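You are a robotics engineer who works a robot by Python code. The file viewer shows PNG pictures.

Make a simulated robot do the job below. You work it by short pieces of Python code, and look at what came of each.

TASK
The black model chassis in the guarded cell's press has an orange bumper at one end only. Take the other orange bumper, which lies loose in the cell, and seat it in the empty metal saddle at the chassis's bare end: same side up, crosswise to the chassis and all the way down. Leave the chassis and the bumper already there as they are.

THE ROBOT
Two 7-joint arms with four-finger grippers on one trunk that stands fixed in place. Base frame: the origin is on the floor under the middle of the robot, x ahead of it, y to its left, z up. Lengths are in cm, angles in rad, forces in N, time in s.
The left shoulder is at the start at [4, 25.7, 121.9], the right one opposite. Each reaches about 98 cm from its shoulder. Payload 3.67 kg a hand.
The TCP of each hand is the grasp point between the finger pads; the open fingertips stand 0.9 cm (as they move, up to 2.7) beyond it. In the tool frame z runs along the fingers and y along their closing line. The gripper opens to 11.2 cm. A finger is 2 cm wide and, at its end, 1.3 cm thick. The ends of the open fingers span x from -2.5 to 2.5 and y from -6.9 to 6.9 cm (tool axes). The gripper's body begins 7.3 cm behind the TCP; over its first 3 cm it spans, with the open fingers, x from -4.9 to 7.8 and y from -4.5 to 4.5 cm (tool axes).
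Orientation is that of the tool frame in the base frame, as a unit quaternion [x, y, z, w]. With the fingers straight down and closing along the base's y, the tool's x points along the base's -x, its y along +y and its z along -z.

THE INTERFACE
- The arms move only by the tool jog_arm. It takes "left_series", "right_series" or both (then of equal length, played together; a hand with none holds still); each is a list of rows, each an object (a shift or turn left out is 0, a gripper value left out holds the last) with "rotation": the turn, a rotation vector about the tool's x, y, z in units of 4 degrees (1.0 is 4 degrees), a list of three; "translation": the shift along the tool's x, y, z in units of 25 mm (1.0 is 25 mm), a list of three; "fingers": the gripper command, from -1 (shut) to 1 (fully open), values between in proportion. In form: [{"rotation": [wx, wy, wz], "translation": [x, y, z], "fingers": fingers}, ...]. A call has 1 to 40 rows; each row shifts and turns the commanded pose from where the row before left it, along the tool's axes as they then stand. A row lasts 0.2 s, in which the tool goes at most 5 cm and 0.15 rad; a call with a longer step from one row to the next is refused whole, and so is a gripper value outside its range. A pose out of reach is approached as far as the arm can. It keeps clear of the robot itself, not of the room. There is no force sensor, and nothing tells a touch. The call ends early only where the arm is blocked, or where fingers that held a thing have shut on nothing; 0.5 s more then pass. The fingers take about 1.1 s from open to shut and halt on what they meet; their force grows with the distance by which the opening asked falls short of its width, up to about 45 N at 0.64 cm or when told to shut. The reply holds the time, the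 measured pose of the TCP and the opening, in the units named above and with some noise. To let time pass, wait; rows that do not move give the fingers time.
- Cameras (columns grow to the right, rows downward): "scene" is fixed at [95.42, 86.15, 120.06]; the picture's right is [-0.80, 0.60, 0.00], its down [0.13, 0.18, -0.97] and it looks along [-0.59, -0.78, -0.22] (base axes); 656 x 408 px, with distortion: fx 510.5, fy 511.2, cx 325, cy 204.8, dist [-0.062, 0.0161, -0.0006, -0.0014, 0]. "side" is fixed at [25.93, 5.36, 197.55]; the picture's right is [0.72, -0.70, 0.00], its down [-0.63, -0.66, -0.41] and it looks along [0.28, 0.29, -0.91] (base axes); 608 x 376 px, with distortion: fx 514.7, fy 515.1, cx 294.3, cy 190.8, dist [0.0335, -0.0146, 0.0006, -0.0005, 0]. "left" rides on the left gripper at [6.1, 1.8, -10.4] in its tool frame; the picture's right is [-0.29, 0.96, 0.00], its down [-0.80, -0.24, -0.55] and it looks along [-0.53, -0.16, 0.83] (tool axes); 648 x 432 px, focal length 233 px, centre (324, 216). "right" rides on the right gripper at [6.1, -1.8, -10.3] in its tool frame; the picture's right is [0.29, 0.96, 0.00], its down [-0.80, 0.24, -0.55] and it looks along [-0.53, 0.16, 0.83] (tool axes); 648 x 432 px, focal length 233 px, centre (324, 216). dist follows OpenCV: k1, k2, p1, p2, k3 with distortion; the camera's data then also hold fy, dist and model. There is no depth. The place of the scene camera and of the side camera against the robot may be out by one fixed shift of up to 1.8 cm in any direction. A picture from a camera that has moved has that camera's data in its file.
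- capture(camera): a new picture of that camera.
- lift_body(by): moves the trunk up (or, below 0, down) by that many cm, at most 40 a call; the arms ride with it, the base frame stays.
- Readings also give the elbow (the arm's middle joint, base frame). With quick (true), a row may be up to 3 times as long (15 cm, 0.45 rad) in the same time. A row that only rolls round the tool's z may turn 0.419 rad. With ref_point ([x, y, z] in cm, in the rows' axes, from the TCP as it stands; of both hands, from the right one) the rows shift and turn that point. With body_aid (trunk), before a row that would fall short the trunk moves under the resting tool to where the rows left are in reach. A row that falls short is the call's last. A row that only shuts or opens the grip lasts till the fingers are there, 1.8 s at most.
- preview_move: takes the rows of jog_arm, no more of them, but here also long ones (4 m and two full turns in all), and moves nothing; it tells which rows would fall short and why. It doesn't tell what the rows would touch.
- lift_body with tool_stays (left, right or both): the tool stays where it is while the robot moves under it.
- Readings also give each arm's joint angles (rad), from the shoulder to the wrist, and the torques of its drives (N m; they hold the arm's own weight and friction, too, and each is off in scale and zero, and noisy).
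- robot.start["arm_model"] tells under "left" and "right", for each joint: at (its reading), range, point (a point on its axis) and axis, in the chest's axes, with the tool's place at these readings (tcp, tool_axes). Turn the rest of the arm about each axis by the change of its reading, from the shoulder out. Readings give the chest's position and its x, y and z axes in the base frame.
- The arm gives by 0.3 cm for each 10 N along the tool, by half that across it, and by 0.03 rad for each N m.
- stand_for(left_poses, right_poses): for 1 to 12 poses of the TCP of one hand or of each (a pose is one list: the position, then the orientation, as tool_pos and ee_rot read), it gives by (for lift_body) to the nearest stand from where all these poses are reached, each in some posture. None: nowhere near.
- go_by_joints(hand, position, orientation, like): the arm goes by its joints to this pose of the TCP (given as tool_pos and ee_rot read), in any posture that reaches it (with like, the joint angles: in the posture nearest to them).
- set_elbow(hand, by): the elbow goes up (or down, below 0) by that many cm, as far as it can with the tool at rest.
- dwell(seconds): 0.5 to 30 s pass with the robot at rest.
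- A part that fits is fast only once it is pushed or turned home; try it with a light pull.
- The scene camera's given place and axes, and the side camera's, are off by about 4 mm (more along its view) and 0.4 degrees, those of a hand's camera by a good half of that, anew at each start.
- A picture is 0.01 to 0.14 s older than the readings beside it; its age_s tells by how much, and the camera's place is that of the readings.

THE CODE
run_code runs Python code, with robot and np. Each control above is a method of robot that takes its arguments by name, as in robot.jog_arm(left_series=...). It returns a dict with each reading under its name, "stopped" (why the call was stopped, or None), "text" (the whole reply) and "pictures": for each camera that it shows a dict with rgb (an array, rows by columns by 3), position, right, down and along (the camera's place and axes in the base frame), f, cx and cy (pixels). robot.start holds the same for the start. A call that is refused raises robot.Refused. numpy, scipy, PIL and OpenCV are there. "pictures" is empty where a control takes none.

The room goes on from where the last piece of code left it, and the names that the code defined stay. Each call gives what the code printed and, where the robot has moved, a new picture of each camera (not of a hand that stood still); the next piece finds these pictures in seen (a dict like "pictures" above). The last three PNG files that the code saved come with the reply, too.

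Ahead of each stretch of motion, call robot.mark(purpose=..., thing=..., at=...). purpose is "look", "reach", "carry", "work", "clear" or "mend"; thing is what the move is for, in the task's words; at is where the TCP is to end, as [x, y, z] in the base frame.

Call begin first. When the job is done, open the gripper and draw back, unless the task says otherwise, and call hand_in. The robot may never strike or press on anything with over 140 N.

Request:
begin()

```text
The code runs in /workdir/runs/start0.
clock: 0.0
left_tool_pos: [34.52, 48.99, 113.74]
left_ee_rot: [0.0, 1.0, 0.0, 0.0]
left_opening: 11.2
left_joint angles: [0.703, 2.136, -0.552, 2.176, 2.047, -1.511, 0.253]
left_joint torques: [5.41, 13.18, 11.29, -2.92, 0.11, -0.21, 0.03]
left_elbow: [-5.06, 56.11, 136.88]
right_tool_pos: [34.91, -34.58, 114.72]
right_ee_rot: [-0.001, 1.0, 0.0, -0.002]
right_opening: 11.23
right_joint angles: [1.178, 1.545, -0.714, 2.344, -1.243, 1.904, -2.292]
right_joint torques: [10.56, 5.54, 7.88, -3.45, 0.09, 0.22, -0.12]
right_elbow: [7.83, -60.51, 123.07]
trunk travel left (down, up): [-34.0, 17.4]
chest position: [0.26, 0.08, 121.81]
chest axes: [[1.0, 0.0, -0.0023], [0.0, 1.0, -0.0002], [0.0023, 0.0002, 1.0]]
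at 0 s; pictures: scene, right, left, side
```

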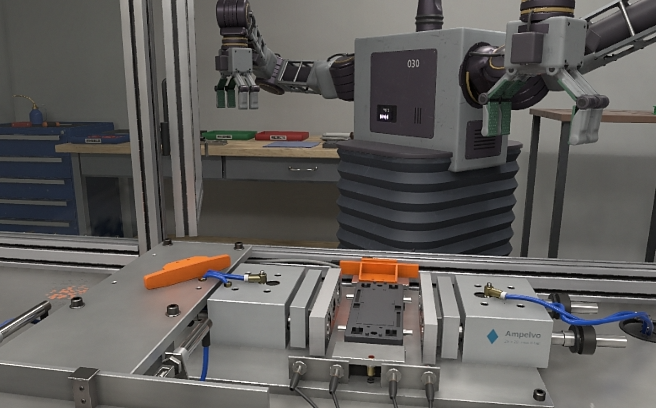

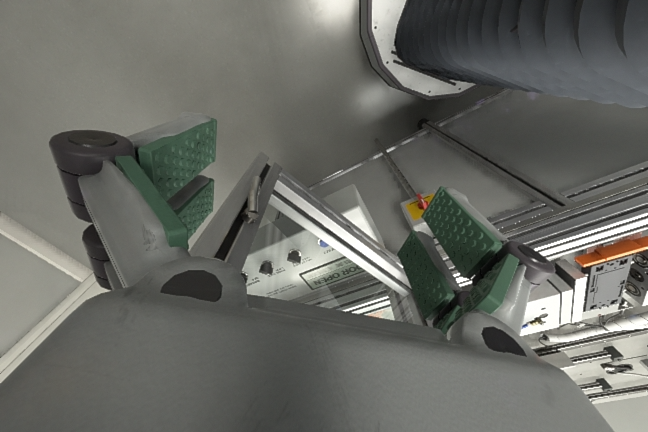

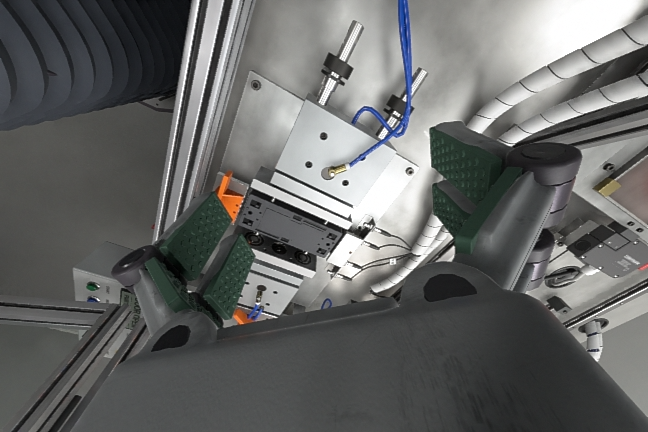

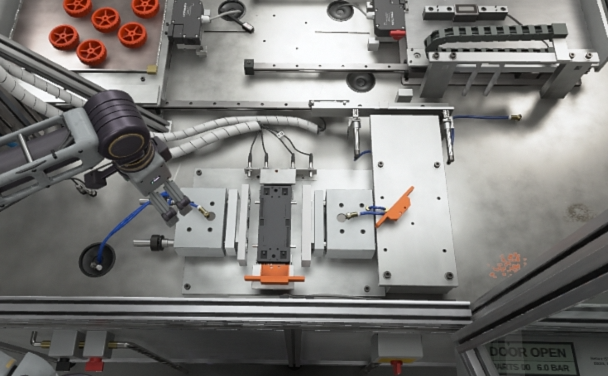

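```python
from PIL import Image
import cv2
S=robot.start
print(S.keys())
P=S['pictures']
for k,v in P.items():
    print(k,{a:(b if a!='rgb' else b.shape) for a,b in v.items()})
def crop(p,box,s,name):
    im=Image.fromarray(p['rgb']).crop(box)
    im=im.resize((im.width*s,im.height*s),Image.BICUBIC); im.save(name)
crop(P['scene'],(120,230,300,330),6,'a.png')
crop(P['scene'],(290,240,470,408),6,'b.png')
crop(P['side'],(220,150,440,310),5,'c.png')
print(S['arm_model'])
```

```text
dict_keys(['stopped', 'text', 'clock', 'left_tool_pos', 'left_ee_rot', 'left_opening', 'left_joint angles', 'left_joint torques', 'left_elbow', 'right_tool_pos', 'right_ee_rot', 'right_opening', 'right_joint angles', 'right_joint torques', 'right_elbow', 'trunk travel left (down, up)', 'chest position', 'chest axes', 'pictures', 'arm_model'])
scene {'position': array([ 95.42,  86.15, 120.06]), 'right': array([-0.7995,  0.6007,  0.    ]), 'down': array([ 0.1349,  0.1796, -0.9745]), 'along': array([-0.5853, -0.7791, -0.2246]), 'f': 510.5, 'cx': 325.0, 'cy': 204.8, 'fy': 511.2, 'dist': array([-0.062 ,  0.0161, -0.0006, -0.0014,  0.    ]), 'model': 'radial', 'age_s': 0.066, 'rgb': (408, 656, 3)}
right {'position': array([ 28.95, -36.41, 125.16]), 'right': array([-2.876e-01,  9.577e-01,  9.000e-04]), 'down': array([0.7979, 0.2391, 0.5534]), 'along': array([ 0.5298,  0.1598, -0.8329]), 'f': 233.1, 'cx': 324.0, 'cy': 216.0, 'age_s': 0.022, 'rgb': (432, 648, 3)}
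left {'position': array([ 28.55,  50.8 , 124.2 ]), 'right': array([ 0.29  ,  0.957 , -0.0015]), 'down': array([ 0.7975, -0.2408,  0.5533]), 'along': array([ 0.5291, -0.1616, -0.833 ]), 'f': 233.1, 'cx': 324.0, 'cy': 216.0, 'age_s': 0.028, 'rgb': (432, 648, 3)}
side {'position': array([ 25.93,   5.36, 197.55]), 'right': array([ 0.7182, -0.6958,  0.    ]), 'down': array([-0.6349, -0.6553, -0.4093]), 'along': array([ 0.2848,  0.294 , -0.9124]), 'f': 514.7, 'cx': 294.3, 'cy': 190.8, 'fy': 515.1, 'dist': array([ 0.0335, -0.0146,  0.0006, -0.0005,  0.    ]), 'model': 'radial', 'age_s': 0.058, 'rgb': (376, 608, 3)}
{'left': {'at': [0.70302, 2.13698, -0.551, 2.17712, 2.04675, -1.51215, 0.2529], 'range': [[-1.15192, 2.96706], [-0.40143, 2.56563], [-2.56563, 2.56563], [0.03491, 2.51327], [-2.86234, 2.86234], [-2.00713, 2.00713], [-3.00197, 3.00197]], 'point': [[3.72, 18.08, 0.1], [3.72, 25.62, 0.11], [0.06, 34.52, 4.42], [-5.47, 56.19, 15.17], [7.69, 55.75, 15.94], [33.95, 48.95, 14.44], [33.97, 48.96, 8.94]], 'axis': [[0.0, -1.0, -0.0002], [0.7614, -0.0002, 0.6482], [0.3477, -0.8439, -0.4087], [0.0675, 0.4573, -0.8868], [-0.9666, 0.2502, 0.0554], [-0.2507, -0.9681, -0.0015], [-0.0035, -0.0007, 1.0]], 'slides': [False, False, False, False, False, False, False], 'tcp': [34.02, 48.97, -7.71], 'tool_axes': [[-1.0, 0.0005, -0.0035], [0.0005, 1.0, 0.0007], [0.0035, 0.0007, -1.0]]}, 'right': {'at': [1.1788, 1.54531, -0.71471, 2.34415, -1.24215, 1.90328, -2.29144], 'range': [[-1.15192, 2.96706], [-0.40143, 2.56563], [-2.56563, 2.56563], [0.03491, 2.51327], [-2.86234, 2.86234], [-2.00713, 2.00713], [-3.00197, 3.00197]], 'point': [[3.72, -18.14, 0.1], [3.72, -25.68, 0.09], [3.97, -36.23, -0.01], [7.44, -60.77, 1.2], [17.47, -53.96, 6.4], [34.39, -34.67, 15.33], [34.41, -34.67, 9.83]], 'axis':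 [[0.0, -1.0, -0.0002], [-0.38, 0.0002, -0.925], [0.0235, -0.9997, -0.0099], [-0.4495, -0.0194, 0.8931], [0.6226, 0.7101, 0.3288], [-0.7514, 0.6599, -0.0023], [0.0034, 0.0003, -1.0]], 'slides': [False, False, False, False, False, False, False], 'tcp': [34.46, -34.66, -6.82], 'tool_axes': [[-1.0, 0.0001, -0.0034], [0.0001, 1.0, 0.0003], [0.0034, 0.0003, -1.0]]}}
at 0 s; pictures: a.png, b.png, c.png
```

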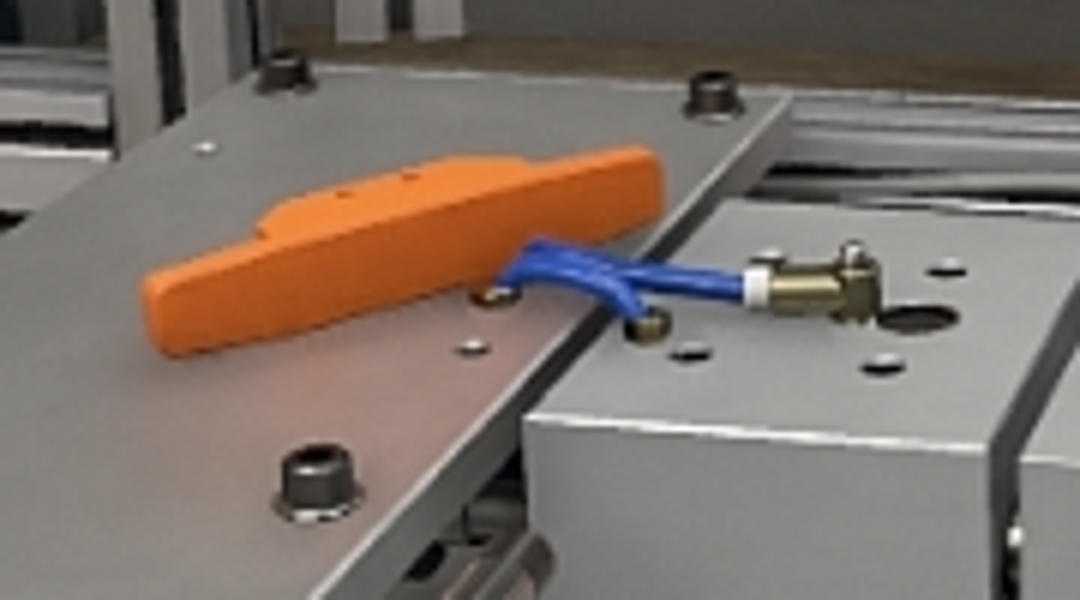

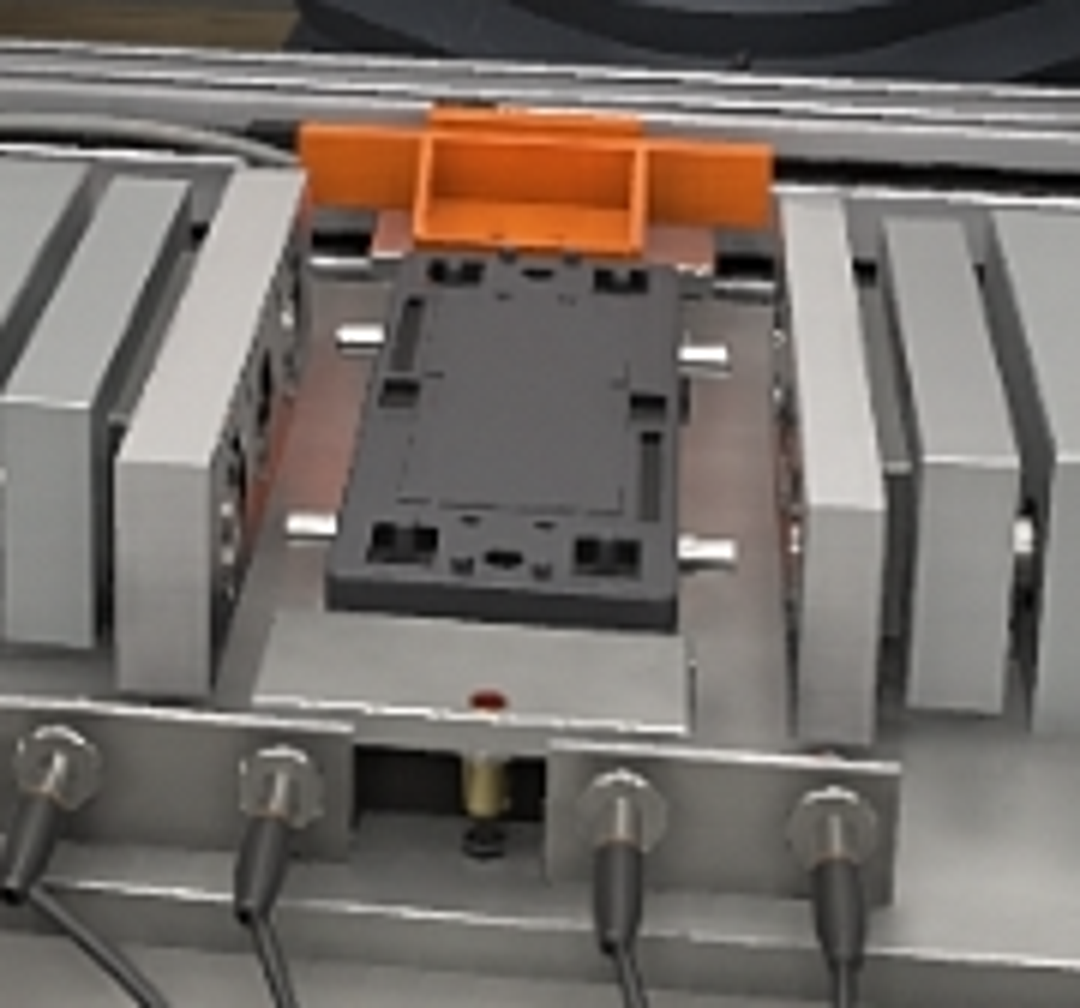

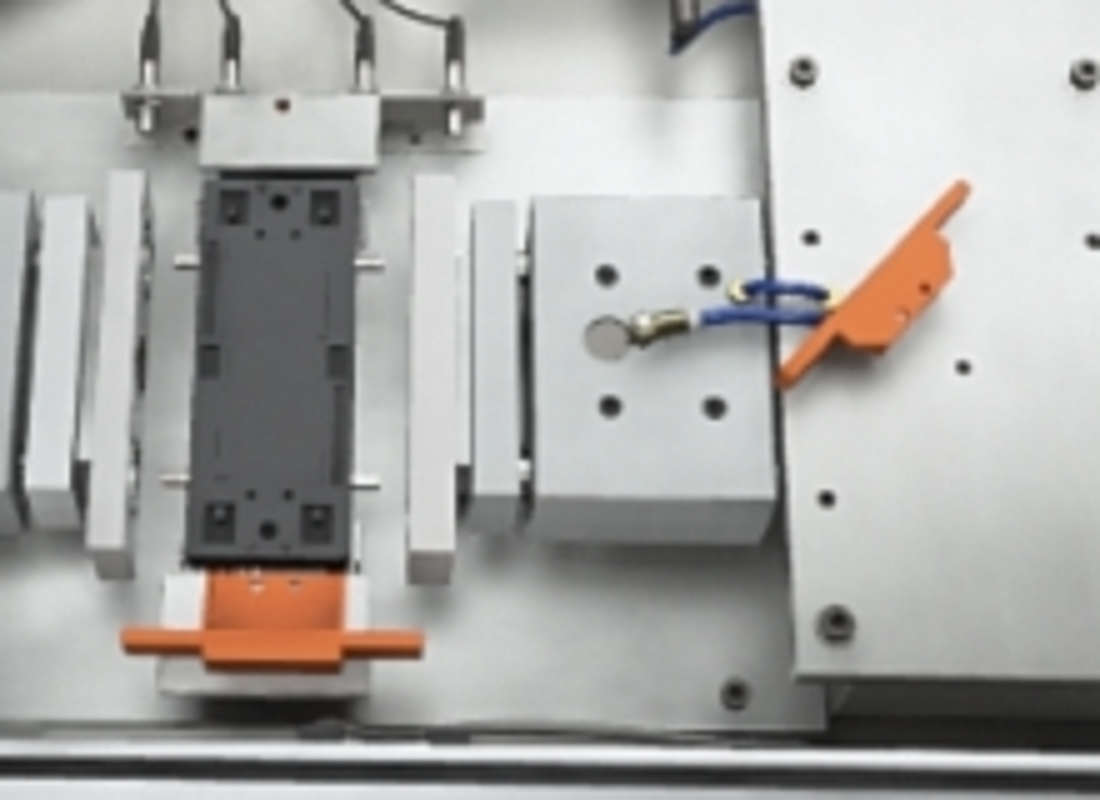

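```python
def cap(cam,n=6):
    ps=[robot.capture(camera=cam)['pictures'][cam] for _ in range(n)]
    p=dict(ps[-1]); p['rgb']=np.clip(np.mean([q['rgb'].astype(float) for q in ps],0)+.5,0,255).astype(np.uint8)
    return p
A={c:cap(c) for c in ['scene','side','left','right']}
def crop(p,box,s,name,gam=1.0):
    a=p['rgb'].astype(float)/255
    im=Image.fromarray((255*a**gam).astype(np.uint8)).crop(box)
    im=im.resize((im.width*s,im.height*s),Image.LANCZOS); im.save(name)
crop(A['left'],(190,150,400,340),5,'a.png')
crop(A['right'],(540,215,648,335),8,'b.png')
crop(A['scene'],(0,0,656,408),2,'c.png')
```

```text
at 0 s; pictures: a.png, b.png, c.png
```

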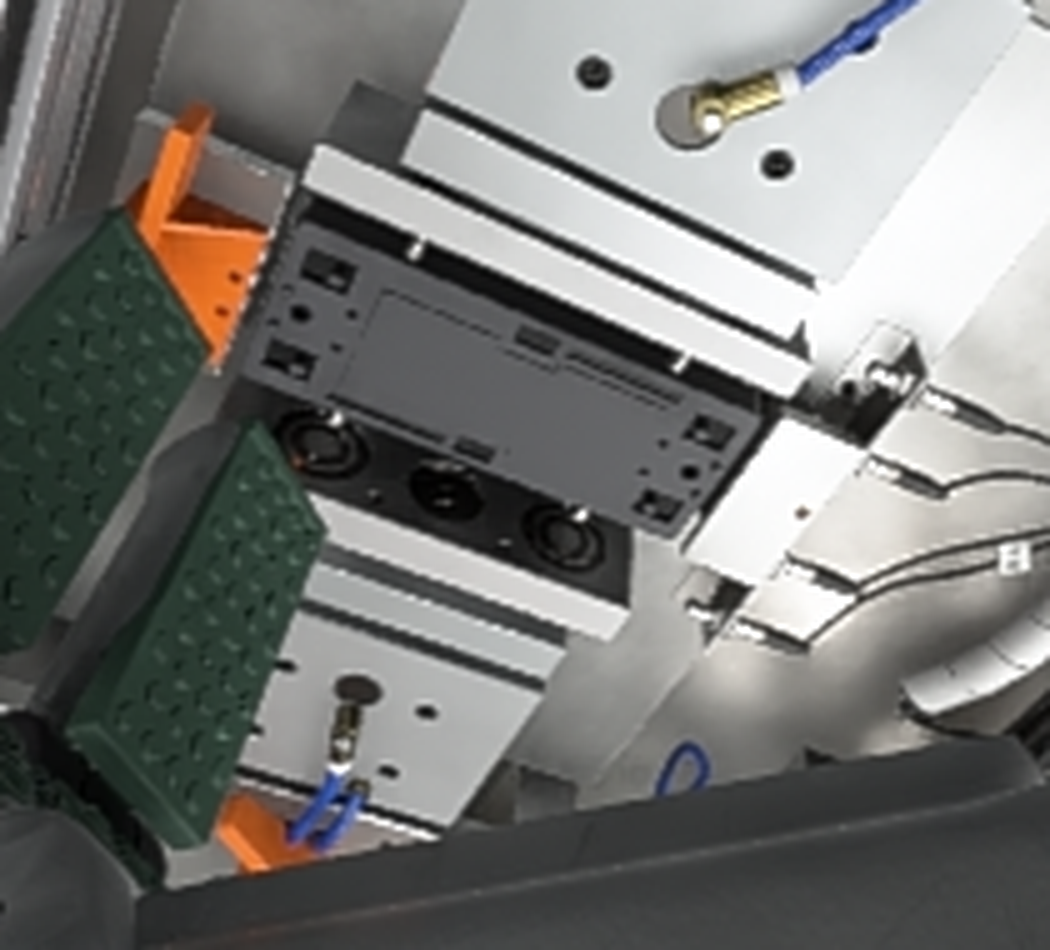

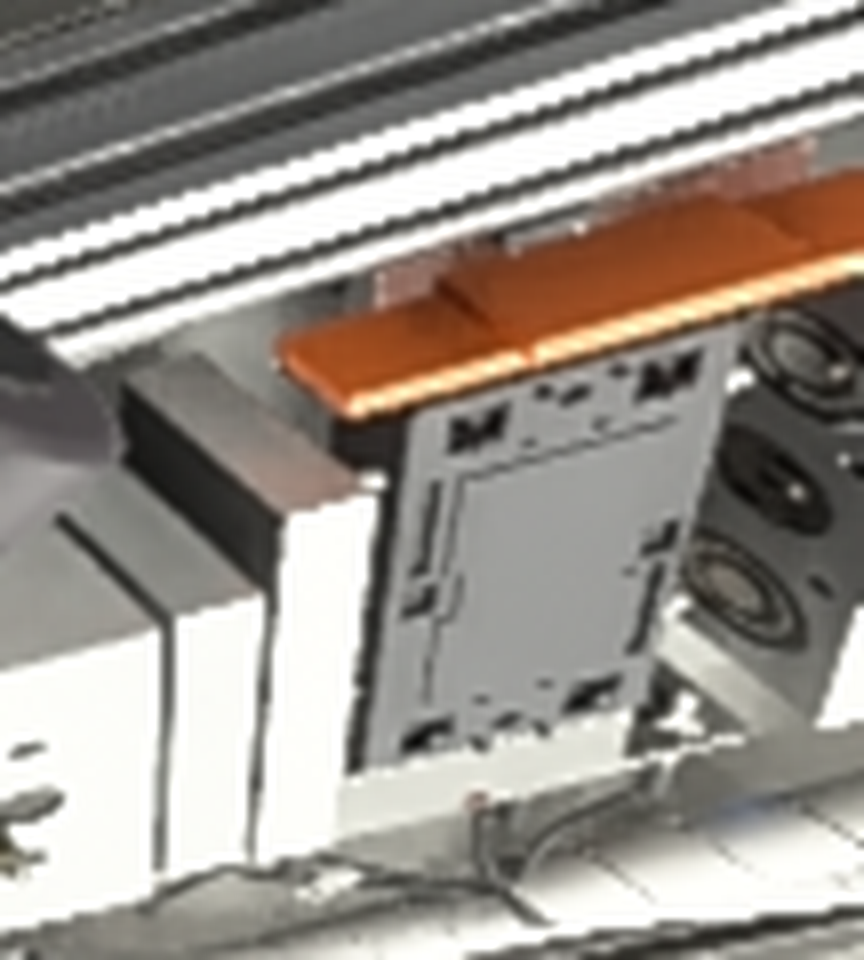

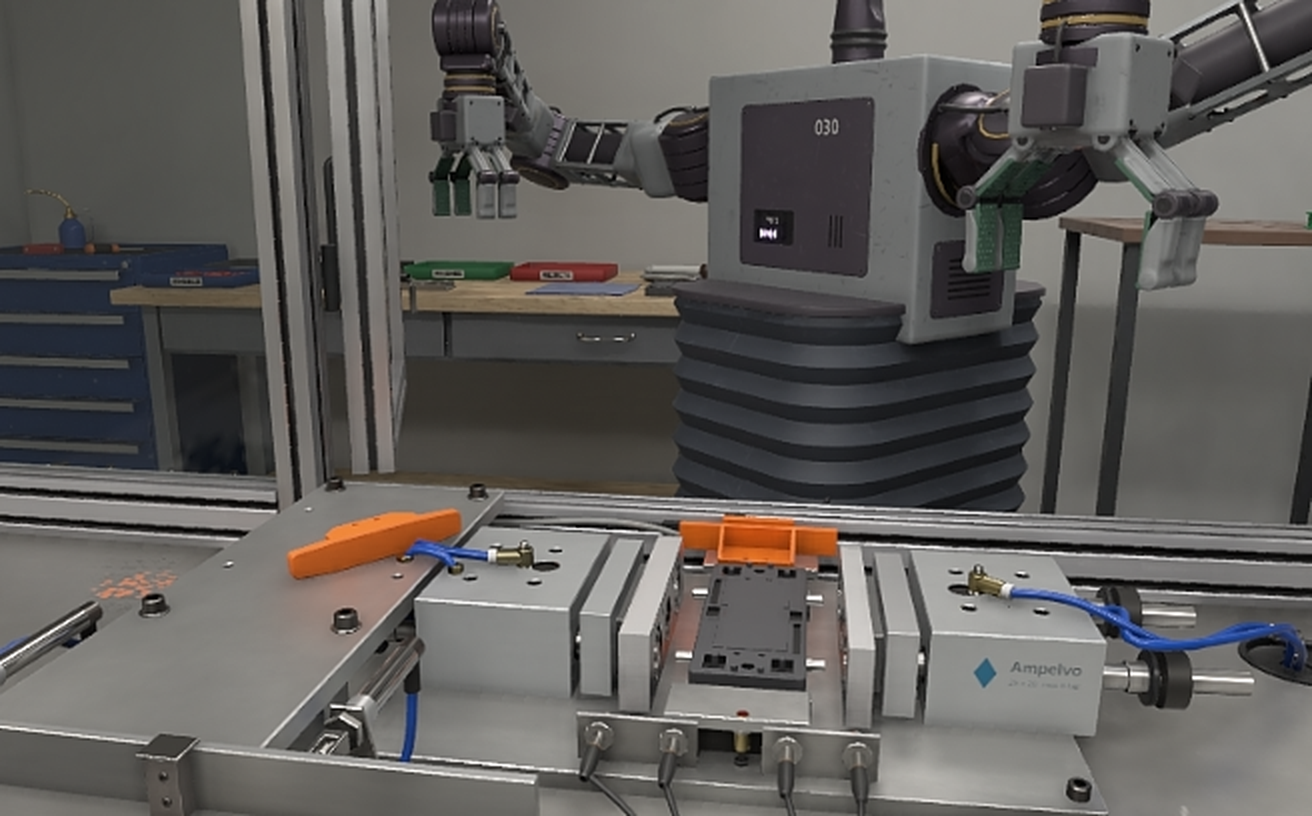

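```python
crop(A['scene'],(135,245,245,300),11,'a.png',1.3)
crop(A['scene'],(325,245,435,300),11,'b.png',1.3)
i1=Image.fromarray(A['side']['rgb']).crop((235,245,315,300)).resize((960,660),Image.LANCZOS)
i2=Image.fromarray(A['side']['rgb']).crop((355,178,435,233)).resize((960,660),Image.LANCZOS)
im=Image.new('RGB',(960,1320)); im.paste(i1,(0,0)); im.paste(i2,(0,660)); im.save('c.png')
```

```text
at 0 s; pictures: a.png, b.png, c.png
```

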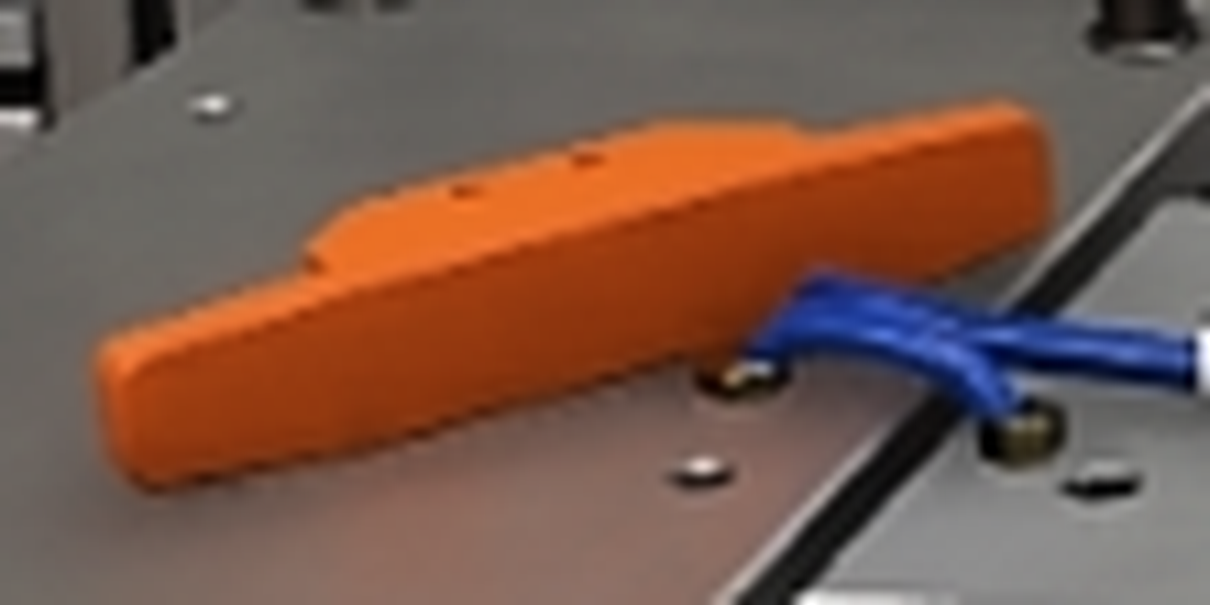

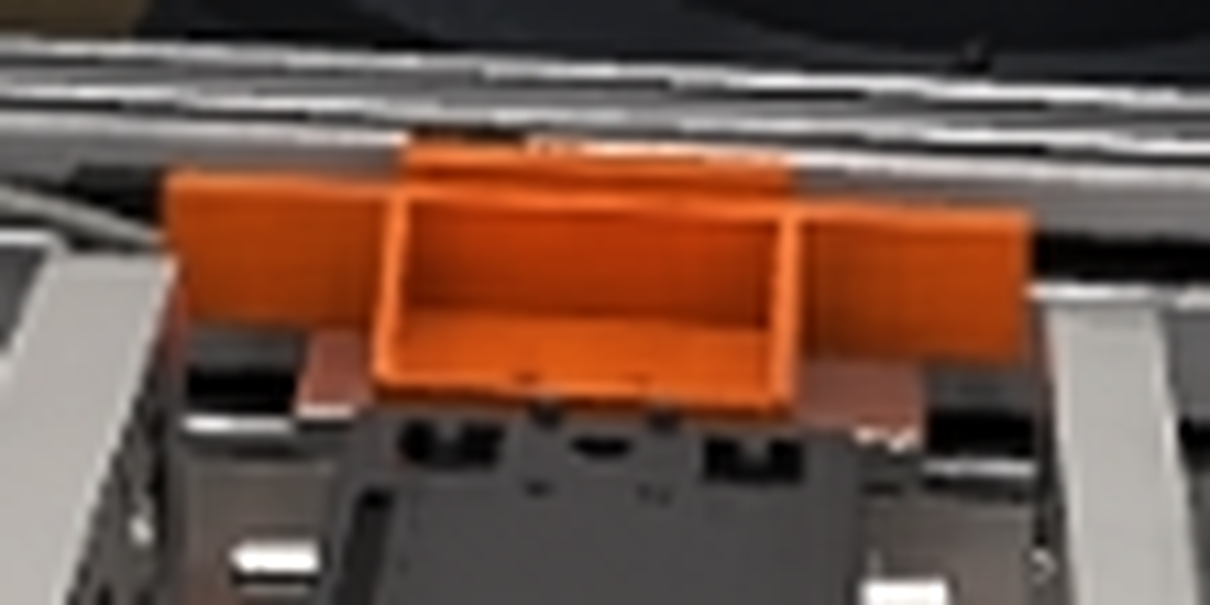

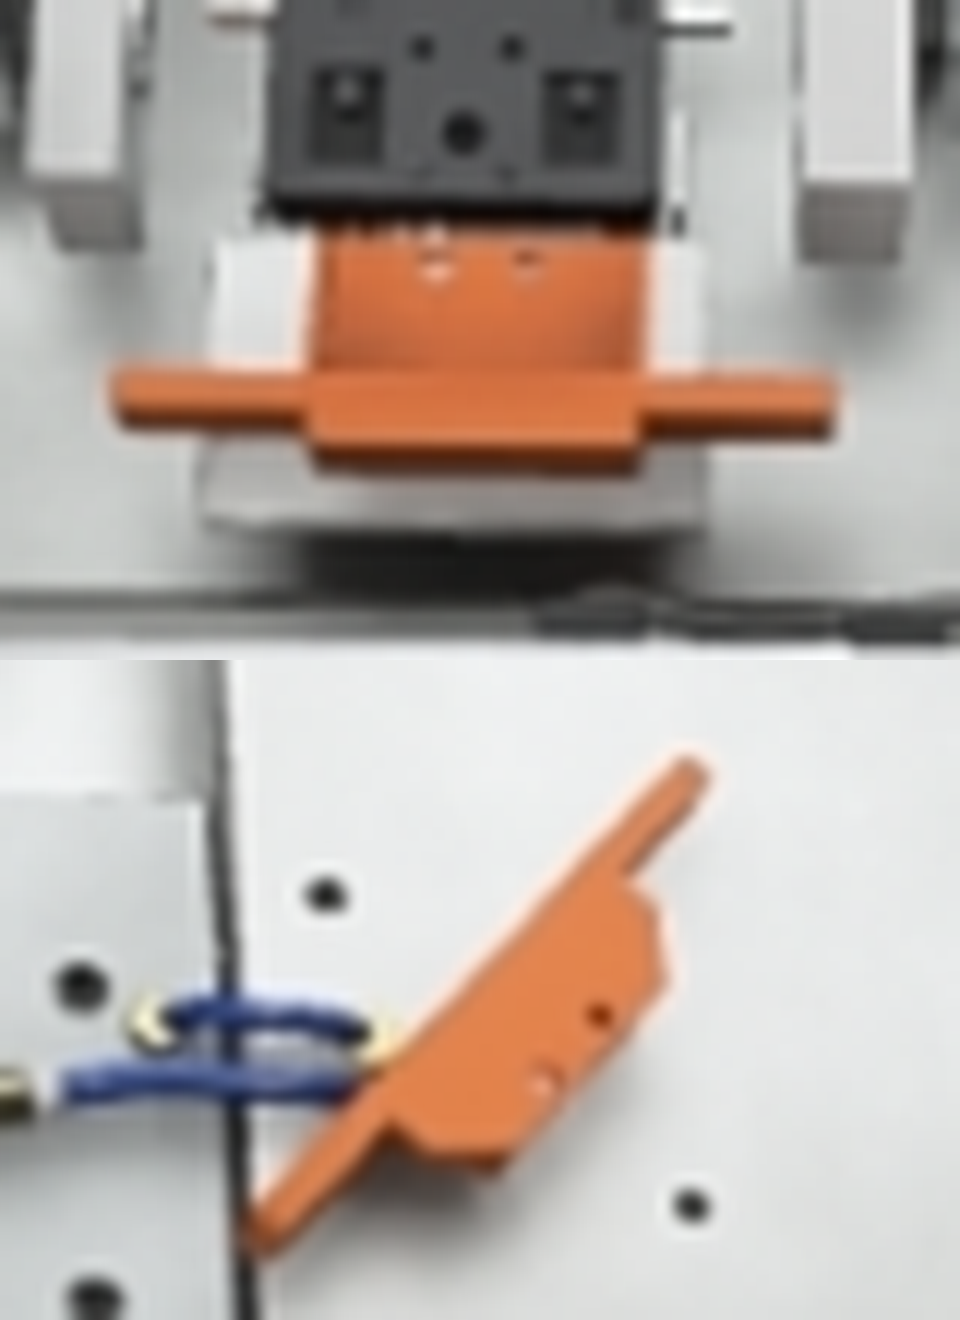

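```python
from scipy.optimize import least_squares
from scipy.spatial.transform import Rotation as Rot
np.set_printoptions(precision=2,suppress=True)
def Rm(p):
    R=np.array([p['right'],p['down'],p['along']],float)
    u,s,vt=np.linalg.svd(R); return u@vt
def proj(p,X):
    X=np.atleast_2d(X).astype(float)
    c=(X-p['position'])@Rm(p).T
    x,y=c[:,0]/c[:,2],c[:,1]/c[:,2]
    if 'dist' in p:
        k1,k2,p1,p2,k3=p['dist']; r2=x*x+y*y
        d=1+k1*r2+k2*r2**2+k3*r2**3
        x,y=x*d+2*p1*x*y+p2*(r2+2*x*x), y*d+p1*(r2+2*y*y)+2*p2*x*y
    return np.stack([p['f']*x+p['cx'],p.get('fy',p['f'])*y+p['cy']],1)
def ray(p,uv):
    K=np.array([[p['f'],0,p['cx']],[0,p.get('fy',p['f']),p['cy']],[0,0,1]])
    n=cv2.undistortPoints(np.array([[uv]],float),K,np.array(p.get('dist',np.zeros(5)),float))[0,0]
    d=Rm(p).T@np.array([n[0],n[1],1]); return d/np.linalg.norm(d)
def onz(p,uv,z):
    d=ray(p,uv); return p['position']+d*(z-p['position'][2])/d[2]
def tri(obs):
    M=np.zeros((3,3));b=np.zeros(3)
    for p,uv in obs:
        d=ray(p,uv);Q=np.eye(3)-np.outer(d,d);M+=Q;b+=Q@p['position']
    X=np.linalg.solve(M,b)
    return X,[proj(p,X)[0]-uv for p,uv in obs]
sc=lambda u,v:(290+u/6,240+v/6)
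sd=lambda u,v:(220+u/5,150+v/5)
lf=lambda u,v:(190+u/5,150+v/5)
rt=lambda u,v:(540+u/8,215+v/8)
sa=lambda u,v:(120+u/6,230+v/6)
L={'red':dict(scene=sc(487,700),side=sd(283,105),left=lf(802,512),right=rt(477,799)),
'h1':dict(scene=sc(503,558),side=sd(279,202),left=lf(690,471),right=rt(507,722)),
'h2':dict(scene=sc(538,272),side=sd(268,529),left=lf(300,313),right=rt(575,395)),
'disc':dict(scene=sa(918,318),side=sd(607,339),left=lf(358,690)),
'c1':dict(scene=sa(883,364),side=sd(606,274),left=lf(427,712)),
'c2':dict(scene=sa(690,353),side=sd(708,275),left=lf(389,772)),
'c3':dict(scene=sa(946,268),side=sd(610,406),left=lf(283,665)),
'p1':dict(scene=sa(472,347),side=sd(811,238)),
'p2':dict(scene=sa(205,148),side=sd(963,367)),
'bh1':dict(scene=sa(342,194),side=sd(925,288)),
'bh2':dict(scene=sa(410,177),side=sd(902,316)),
'be1':dict(scene=sa(150,280),side=sd(964,184)),
'be2':dict(scene=sa(648,149),side=sd(783,382)),
'sadA':dict(scene=sc(252,700),side=sd(378,95),left=lf(757,588)),
'sadB':dict(scene=sc(688,728),side=sd(204,95),left=lf(868,452)),
'sadC':dict(side=sd(376,167),left=lf(688,548)),
'sadD':dict(side=sd(201,165),left=lf(785,415)),
'chA':dict(scene=sc(328,577),side=sd(357,178),left=lf(678,538)),
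'chB':dict(scene=sc(675,598),side=sd(204,178),left=lf(757,410)),
'sbL':dict(scene=sc(773,146),side=sd(123,635),left=lf(200,108)),
'sbR':dict(scene=sc(301,126),side=sd(424,640),right=rt(345,410)),
}
for k,o in L.items():
    X,r=tri([(A[c],uv) for c,uv in o.items()]); print(k,X,dict(zip(o,r)))
```

```text
red [59.99 46.69 89.86] {'scene': array([-5.97,  1.2 ]), 'side': array([-0.71, -0.03]), 'left': array([ 0.16, -0.56]), 'right': array([2.82, 0.05])}
h1 [56.37 43.11 90.24] {'scene': array([-5.62,  1.3 ]), 'side': array([-0.78, -0.21]), 'left': array([ 0.01, -0.58]), 'right': array([ 3.08, -0.01])}
h2 [45.4  32.22 90.29] {'scene': array([-5.08,  1.67]), 'side': array([-1.08, -0.41]), 'left': array([-0.57, -1.54]), 'right': array([3.8 , 0.58])}
disc [61.11 27.61 93.23] {'scene': array([-2.95,  0.07]), 'side': array([-2.02, -0.34]), 'left': array([-0.9 , -0.16])}
c1 [63.24 29.71 93.26] {'scene': array([-2.71,  0.35]), 'side': array([-1.96, -0.12]), 'left': array([-0.82,  0.23])}
c2 [66.43 26.55 93.25] {'scene': array([-2.55,  0.39]), 'side': array([-1.89, -0.08]), 'left': array([-0.88,  0.29])}
c3 [58.95 25.39 93.26] {'scene': array([-2.74,  0.37]), 'side': array([-2.11, -0.26]), 'left': array([-1.  ,  0.15])}
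p1 [70.7  24.32 93.83] {'scene': array([-2.48, -0.54]), 'side': array([-1.46,  0.53])}
p2 [71.72 14.97 95.77] {'scene': array([9.2 , 2.37]), 'side': array([ 5.95, -2.71])}
bh1 [71.47 18.98 96.11] {'scene': array([-2.17, -0.56]), 'side': array([-1.37,  0.56])}
bh2 [69.76 18.83 96.15] {'scene': array([-2.37, -0.59]), 'side': array([-1.54,  0.6 ])}
be1 [76.63 21.01 95.74] {'scene': array([-1.72, -0.48]), 'side': array([-0.98,  0.46])}
be2 [64.09 20.3  96.08] {'scene': array([-1.51, -0.3 ]), 'side': array([-1.03,  0.32])}
sadA [63.31 44.01 90.07] {'scene': array([-3.95, -1.01]), 'side': array([-1.49,  0.04]), 'left': array([ 0.29, -0.64])}
sadB [57.51 49.8  90.06] {'scene': array([-4.79, -0.68]), 'side': array([-1.8 , -0.39]), 'left': array([ 0.15, -0.8 ])}
sadC [61.28 41.55 89.15] {'side': array([ 0.  , -0.29]), 'left': array([-0.27, -0.2 ])}
sadD [55.36 47.08 89.63] {'side': array([ 0. , -0.2]), 'left': array([-0.2 , -0.15])}
chA [59.51 41.63 90.38] {'scene': array([-3.66, -0.12]), 'side': array([-1.99, -0.14]), 'left': array([-0.3 , -0.16])}
chB [54.41 46.41 90.31] {'scene': array([-4.18, -0.42]), 'side': array([-1.87,  0.49]), 'left': array([0.88, 0.  ])}
sbL [37.4  33.13 92.14] {'scene': array([-3.16,  2.05]), 'side': array([-3.4, -1.5]), 'left': array([-3.3 ,  0.67])}
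sbR [46.37 23.67 92.04] {'scene': array([-4.92,  1.58]), 'side': array([-1.18,  0.2 ]), 'right': array([ 4.49, -0.37])}
at 0 s; pictures: none, as the robot has not moved
```

```python
L.pop('p2')
def adj(p,dp,dr):
    q=dict(p); R=Rot.from_rotvec(dr).as_matrix()
    q['position']=p['position']+dp
    for k in ['right','down','along']: q[k]=R@p[k]
    return q
cams=['scene','side','left','right']; names=list(L)
def unpack(x):
    sh=x[:3]; C={}
    for i,c in enumerate(cams):
        C[c]=adj(A[c],x[3+6*i:6+6*i]+(sh if i<2 else 0),x[6+6*i:9+6*i])
    return C,x[27:].reshape(-1,3)
def res(x):
    C,X=unpack(x); r=[x[:3]/1.0]
    for i in range(4):
        r+= [x[3+6*i:6+6*i]/(0.3 if i<2 else 0.17), x[6+6*i:9+6*i]/np.radians(0.3 if i<2 else 0.2)]
    for n,Xi in zip(names,X):
        for c,uv in L[n].items(): r.append((proj(C[c],Xi)[0]-uv)/(0.4 if n[:2] not in('sa','ch','sb','be') else 1.0))
    return np.concatenate(r)
x0=np.concatenate([np.zeros(27)]+[tri([(A[c],uv) for c,uv in L[n].items()])[0] for n in names])
so=least_squares(res,x0,loss='soft_l1'); C,X=unpack(so.x)
print(so.x[:3]); 
for i in range(4): print(cams[i],so.x[3+6*i:6+6*i],np.degrees(so.x[6+6*i:9+6*i]))
W={}
for n,Xi in zip(names,X): W[n]=Xi; print(n,Xi,{c:proj(C[c],Xi)[0]-uv for c,uv in L[n].items()})
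d=W['h1']-W['h2']; print(np.degrees(np.arctan2(d[1],d[0])))
crop(A['scene'],(315,325,425,395),11,'a.png',1.0)
crop(A['side'],(240,155,320,200),14,'b.png',1.5)
crop(A['left'],(310,205,390,290),12,'c.png',1.5)
```

```text
[ 0.36 -0.54 -0.46]
scene [ 0.08 -0.15 -0.13] [ 0.1  -0.18  0.27]
side [-0.05  0.1   0.09] [ 0.23  0.03 -0.02]
left [-0.04  0.    0.03] [ 0.02  0.01 -0.02]
right [ 0.03  0.01 -0.02] [-0.06  0.01 -0.02]
red [60.44 46.59 89.47] {'scene': array([-0.02, -0.01]), 'side': array([0.1 , 0.02]), 'left': array([ 0.07, -0.02]), 'right': array([ 0.06, -0.06])}
h1 [56.81 42.99 89.83] {'scene': array([ 0.02, -0.06]), 'side': array([ 0.1 , -0.07]), 'left': array([0.07, 0.02]), 'right': array([-0.  , -0.19])}
h2 [45.78 32.   89.87] {'scene': array([-0.11, -0.16]), 'side': array([-0.03,  0.09]), 'left': array([ 0.12, -0.57]), 'right': array([-0.1 ,  0.34])}
disc [61.76 27.32 92.59] {'scene': array([-0.14, -0.13]), 'side': array([-0.06, -0.09]), 'left': array([ 0.01, -0.3 ])}
c1 [63.91 29.43 92.66] {'scene': array([0.05, 0.1 ]), 'side': array([-0.04, -0.  ]), 'left': array([-0.1 ,  0.16])}
c2 [67.1  26.27 92.66] {'scene': array([0.03, 0.04]), 'side': array([ 0.  , -0.02]), 'left': array([-0.04,  0.06])}
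c3 [59.59 25.05 92.62] {'scene': array([0.01, 0.02]), 'side': array([-0.03,  0.1 ]), 'left': array([0.05, 0.1 ])}
p1 [71.43 24.21 93.18] {'scene': array([-0.01, -0.  ]), 'side': array([-0.02,  0.01])}
bh1 [72.23 18.85 95.42] {'scene': array([0.04, 0.01]), 'side': array([ 0.07, -0.03])}
bh2 [70.5  18.7  95.44] {'scene': array([-0.06, -0.02]), 'side': array([-0.09,  0.04])}
be1 [77.39 20.91 95.08] {'scene': array([0.24, 0.08]), 'side': array([ 0.39, -0.19])}
be2 [64.89 20.11 95.37] {'scene': array([0.55, 0.11]), 'side': array([ 0.91, -0.23])}
sadA [63.99 43.86 89.47] {'scene': array([-0.11, -0.14]), 'side': array([0.12, 0.04]), 'left': array([ 0.28, -0.32])}
sadB [58.15 49.65 89.48] {'scene': array([0.01, 0.06]), 'side': array([-0.2 , -0.28]), 'left': array([-0.32,  0.03])}
sadC [61.52 41.5  88.91] {'side': array([ 0.  , -0.13]), 'left': array([-0.09, -0.07])}
sadD [55.64 47.07 89.3 ] {'side': array([-0.,  0.]), 'left': array([0., 0.])}
chA [60.16 41.43 89.78] {'scene': array([0.08, 0.17]), 'side': array([-0.24, -0.01]), 'left': array([-0.28,  0.36])}
chB [55.   46.17 89.66] {'scene': array([0.14, 0.11]), 'side': array([-0.08,  1.01]), 'left': array([0.27, 0.74])}
sbL [37.9  32.73 91.36] {'scene': array([0.49, 2.07]), 'side': array([-1.15, -0.3 ]), 'left': array([-2.01,  2.56])}
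sbR [46.88 23.55 91.58] {'scene': array([-0.49,  0.13]), 'side': array([-0.06, -0.06]), 'right': array([ 0.35, -0.25])}
44.889594585157674
at 0 s; pictures: a.png, b.png, c.png
```

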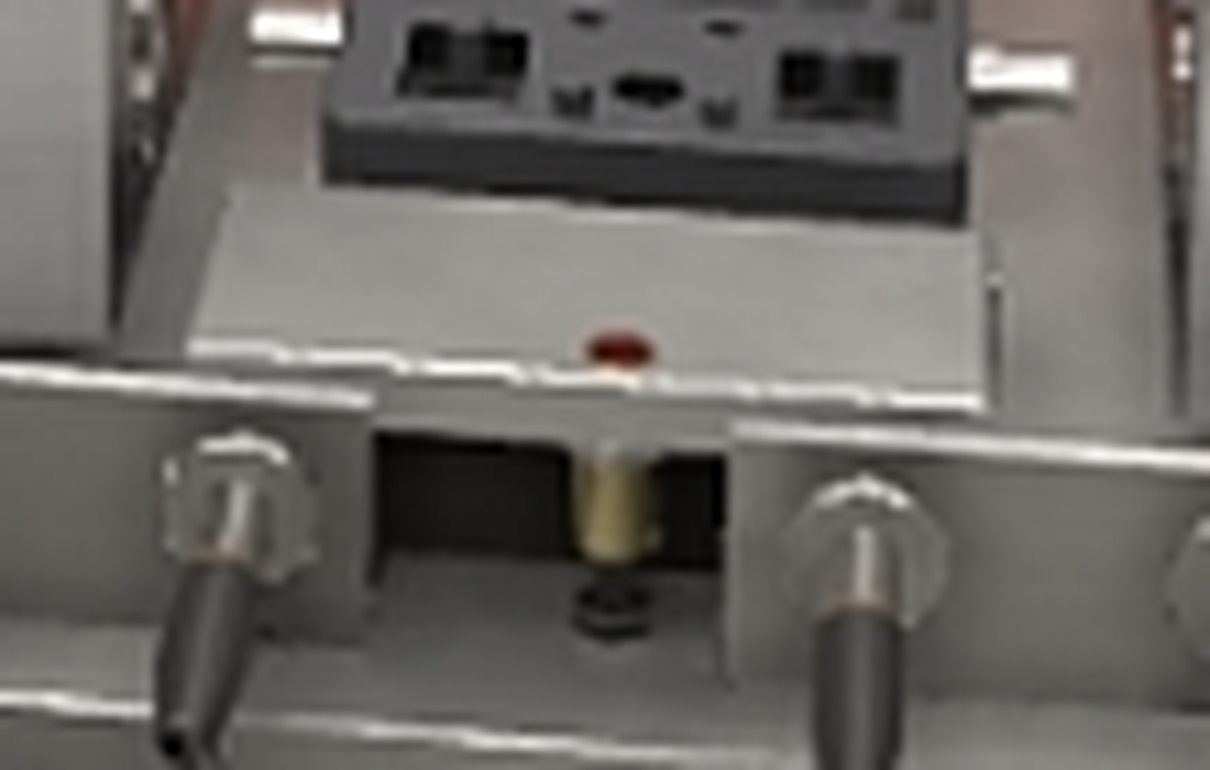

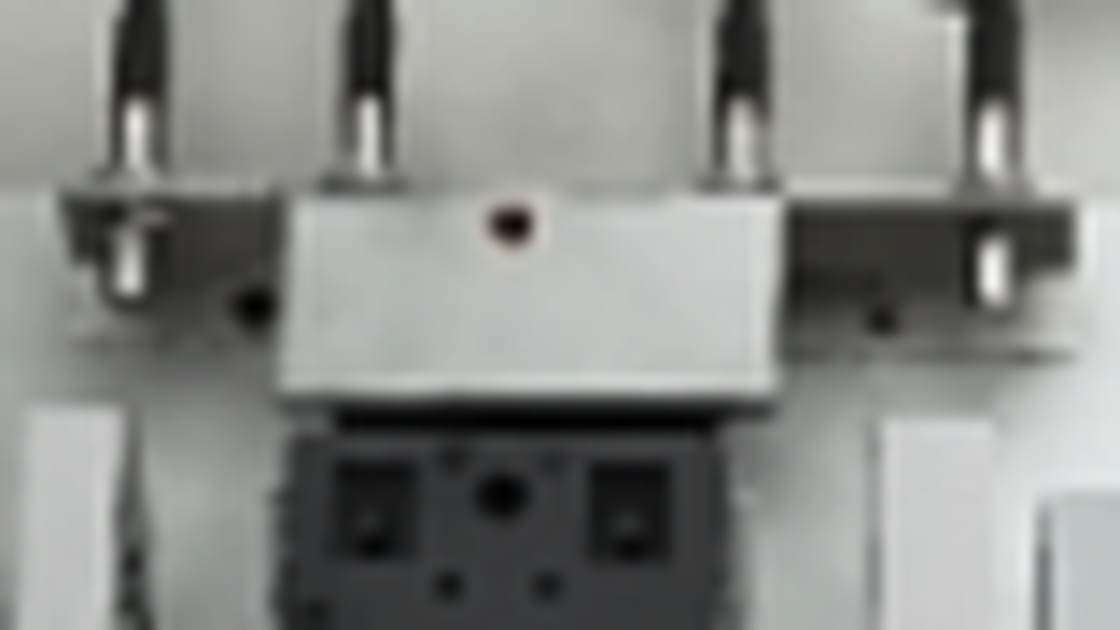

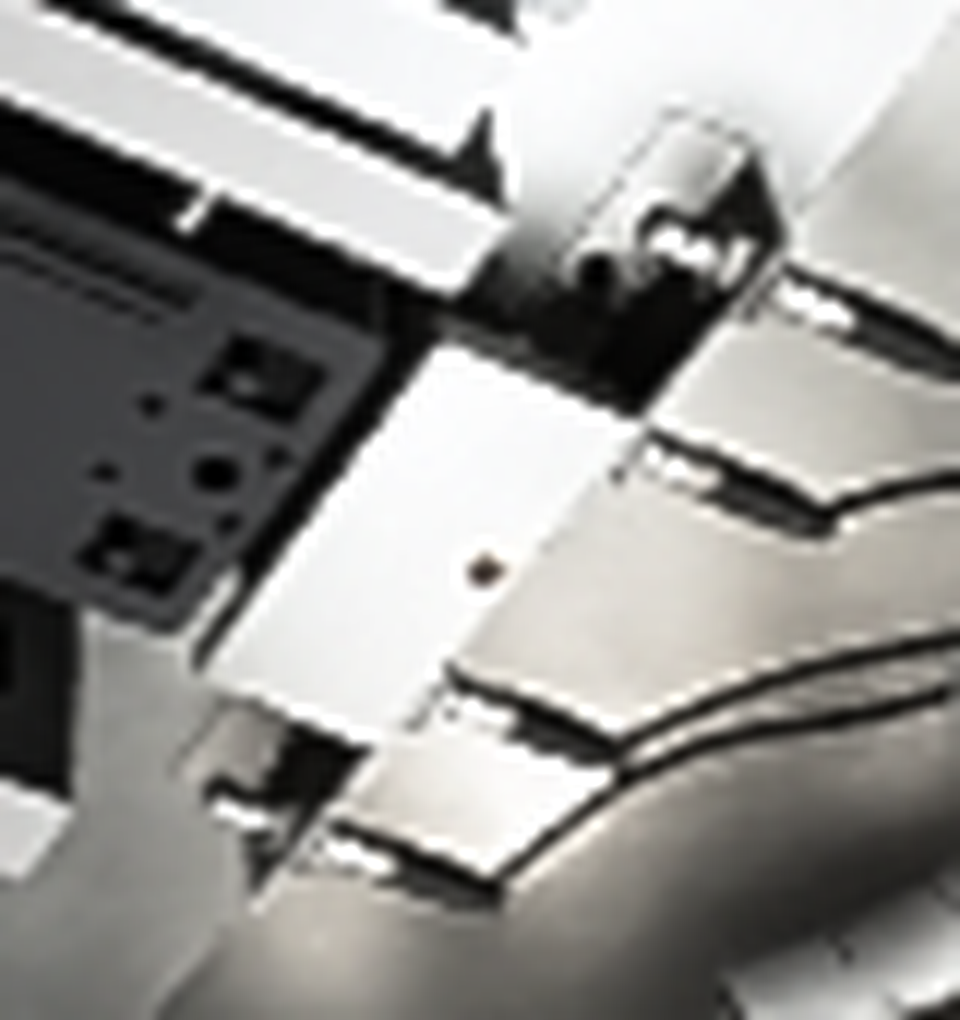

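```python
def ortho(p,c,ang,z,w,h,s=60,gam=1.0,grid=True):
    a=np.radians(ang); ex=np.array([np.cos(a),np.sin(a),0]); ey=np.array([-np.sin(a),np.cos(a),0])
    U,V=np.meshgrid((np.arange(int(w*s))+.5)/s-w/2,h/2-(np.arange(int(h*s))+.5)/s)
    X=np.array([c[0],c[1],z])+U[...,None]*ex+V[...,None]*ey
    uv=(proj(p,X.reshape(-1,3))-.5).reshape(U.shape+(2,)).astype(np.float32)
    im=cv2.remap(p['rgb'],uv[...,0],uv[...,1],cv2.INTER_CUBIC)
    im=(255*(im/255.)**gam).astype(np.uint8)
    if grid:
        o=im.copy()
        for i in range(-int(w/2),int(w/2)+1):
            x=int((i+w/2)*s); cv2.line(o,(x,0),(x,im.shape[0]),(0,200,255),1); cv2.putText(im,str(i),(x+2,12),0,.45,(0,160,0),1);cv2.putText(o,str(i),(x+2,12),0,.45,(0,160,0),1)
        for i in range(-int(h/2),int(h/2)+1):
            y=int((h/2-i)*s); cv2.line(o,(0,y),(im.shape[1],y),(0,200,255),1); cv2.putText(im,str(i),(2,y-2),0,.45,(0,160,0),1);cv2.putText(o,str(i),(2,y-2),0,.45,(0,160,0),1)
        im=cv2.addWeighted(im,.7,o,.3,0)
    return im
Image.fromarray(np.vstack([ortho(C['side'],(71,20),0,95.42,18,9),ortho(C['scene'],(71,20),0,95.42,18,9)])).save('a.png')
mid=(W['h1']+W['h2'])/2; print(mid)
Image.fromarray(np.vstack([ortho(C['side'],mid,44.9,89.47,32,15,40),ortho(C['left'],mid,44.9,89.47,32,15,40)])).save('b.png')
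s11=lambda u,v:(135+u/11,245+v/11); d12=lambda u,v:(355+u/12,178+(v-660)/12)
print('fit plate',tri([(C['scene'],s11(742,372)),(C['side'],d12(380,1040))]))
print('fit block',tri([(C['scene'],s11(1020,420)),(C['side'],d12(158,1020))]))
print('hose top',tri([(C['scene'],s11(830,310)),(C['side'],d12(310,1020))]))
print('hose2',tri([(C['scene'],s11(830,280)),(C['side'],d12(310,1088))]))
for uv in [(150,490),(400,440),(690,355),(1045,230)]: print(uv,onz(C['scene'],s11(*uv),93.18))
for uv in [(135,365),(400,280),(780,180),(1030,115)]: print(uv,onz(C['scene'],s11(*uv),95.42))
crop(A['side'],(0,0,608,376),2,'c.png')
```

```text
[51.3  37.49 89.85]
fit plate (array([69.85, 21.63, 93.31]), [array([-0.64, -0.14]), array([-0.39,  0.14])])
fit block (array([67.43, 24.72, 93.06]), [array([-0.15, -0.03]), array([-0.09,  0.03])])
hose top (array([68.94, 22.59, 94.21]), [array([-0.06, -0.01]), array([-0.04,  0.01])])
hose2 (array([68.24, 21.62, 94.11]), [array([1.71, 0.36]), array([ 1.07, -0.38])])
(150, 490) [77.08 20.84 93.18]
(400, 440) [74.04 21.07 93.18]
(690, 355) [69.97 20.47 93.18]
(1045, 230) [64.18 18.93 93.18]
(135, 365) [77.6  22.46 95.42]
(400, 280) [74.04 21.54 95.42]
(780, 180) [68.78 20.89 95.42]
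(1030, 115) [65.04 20.46 95.42]
at 0 s; pictures: a.png, b.png, c.png
```

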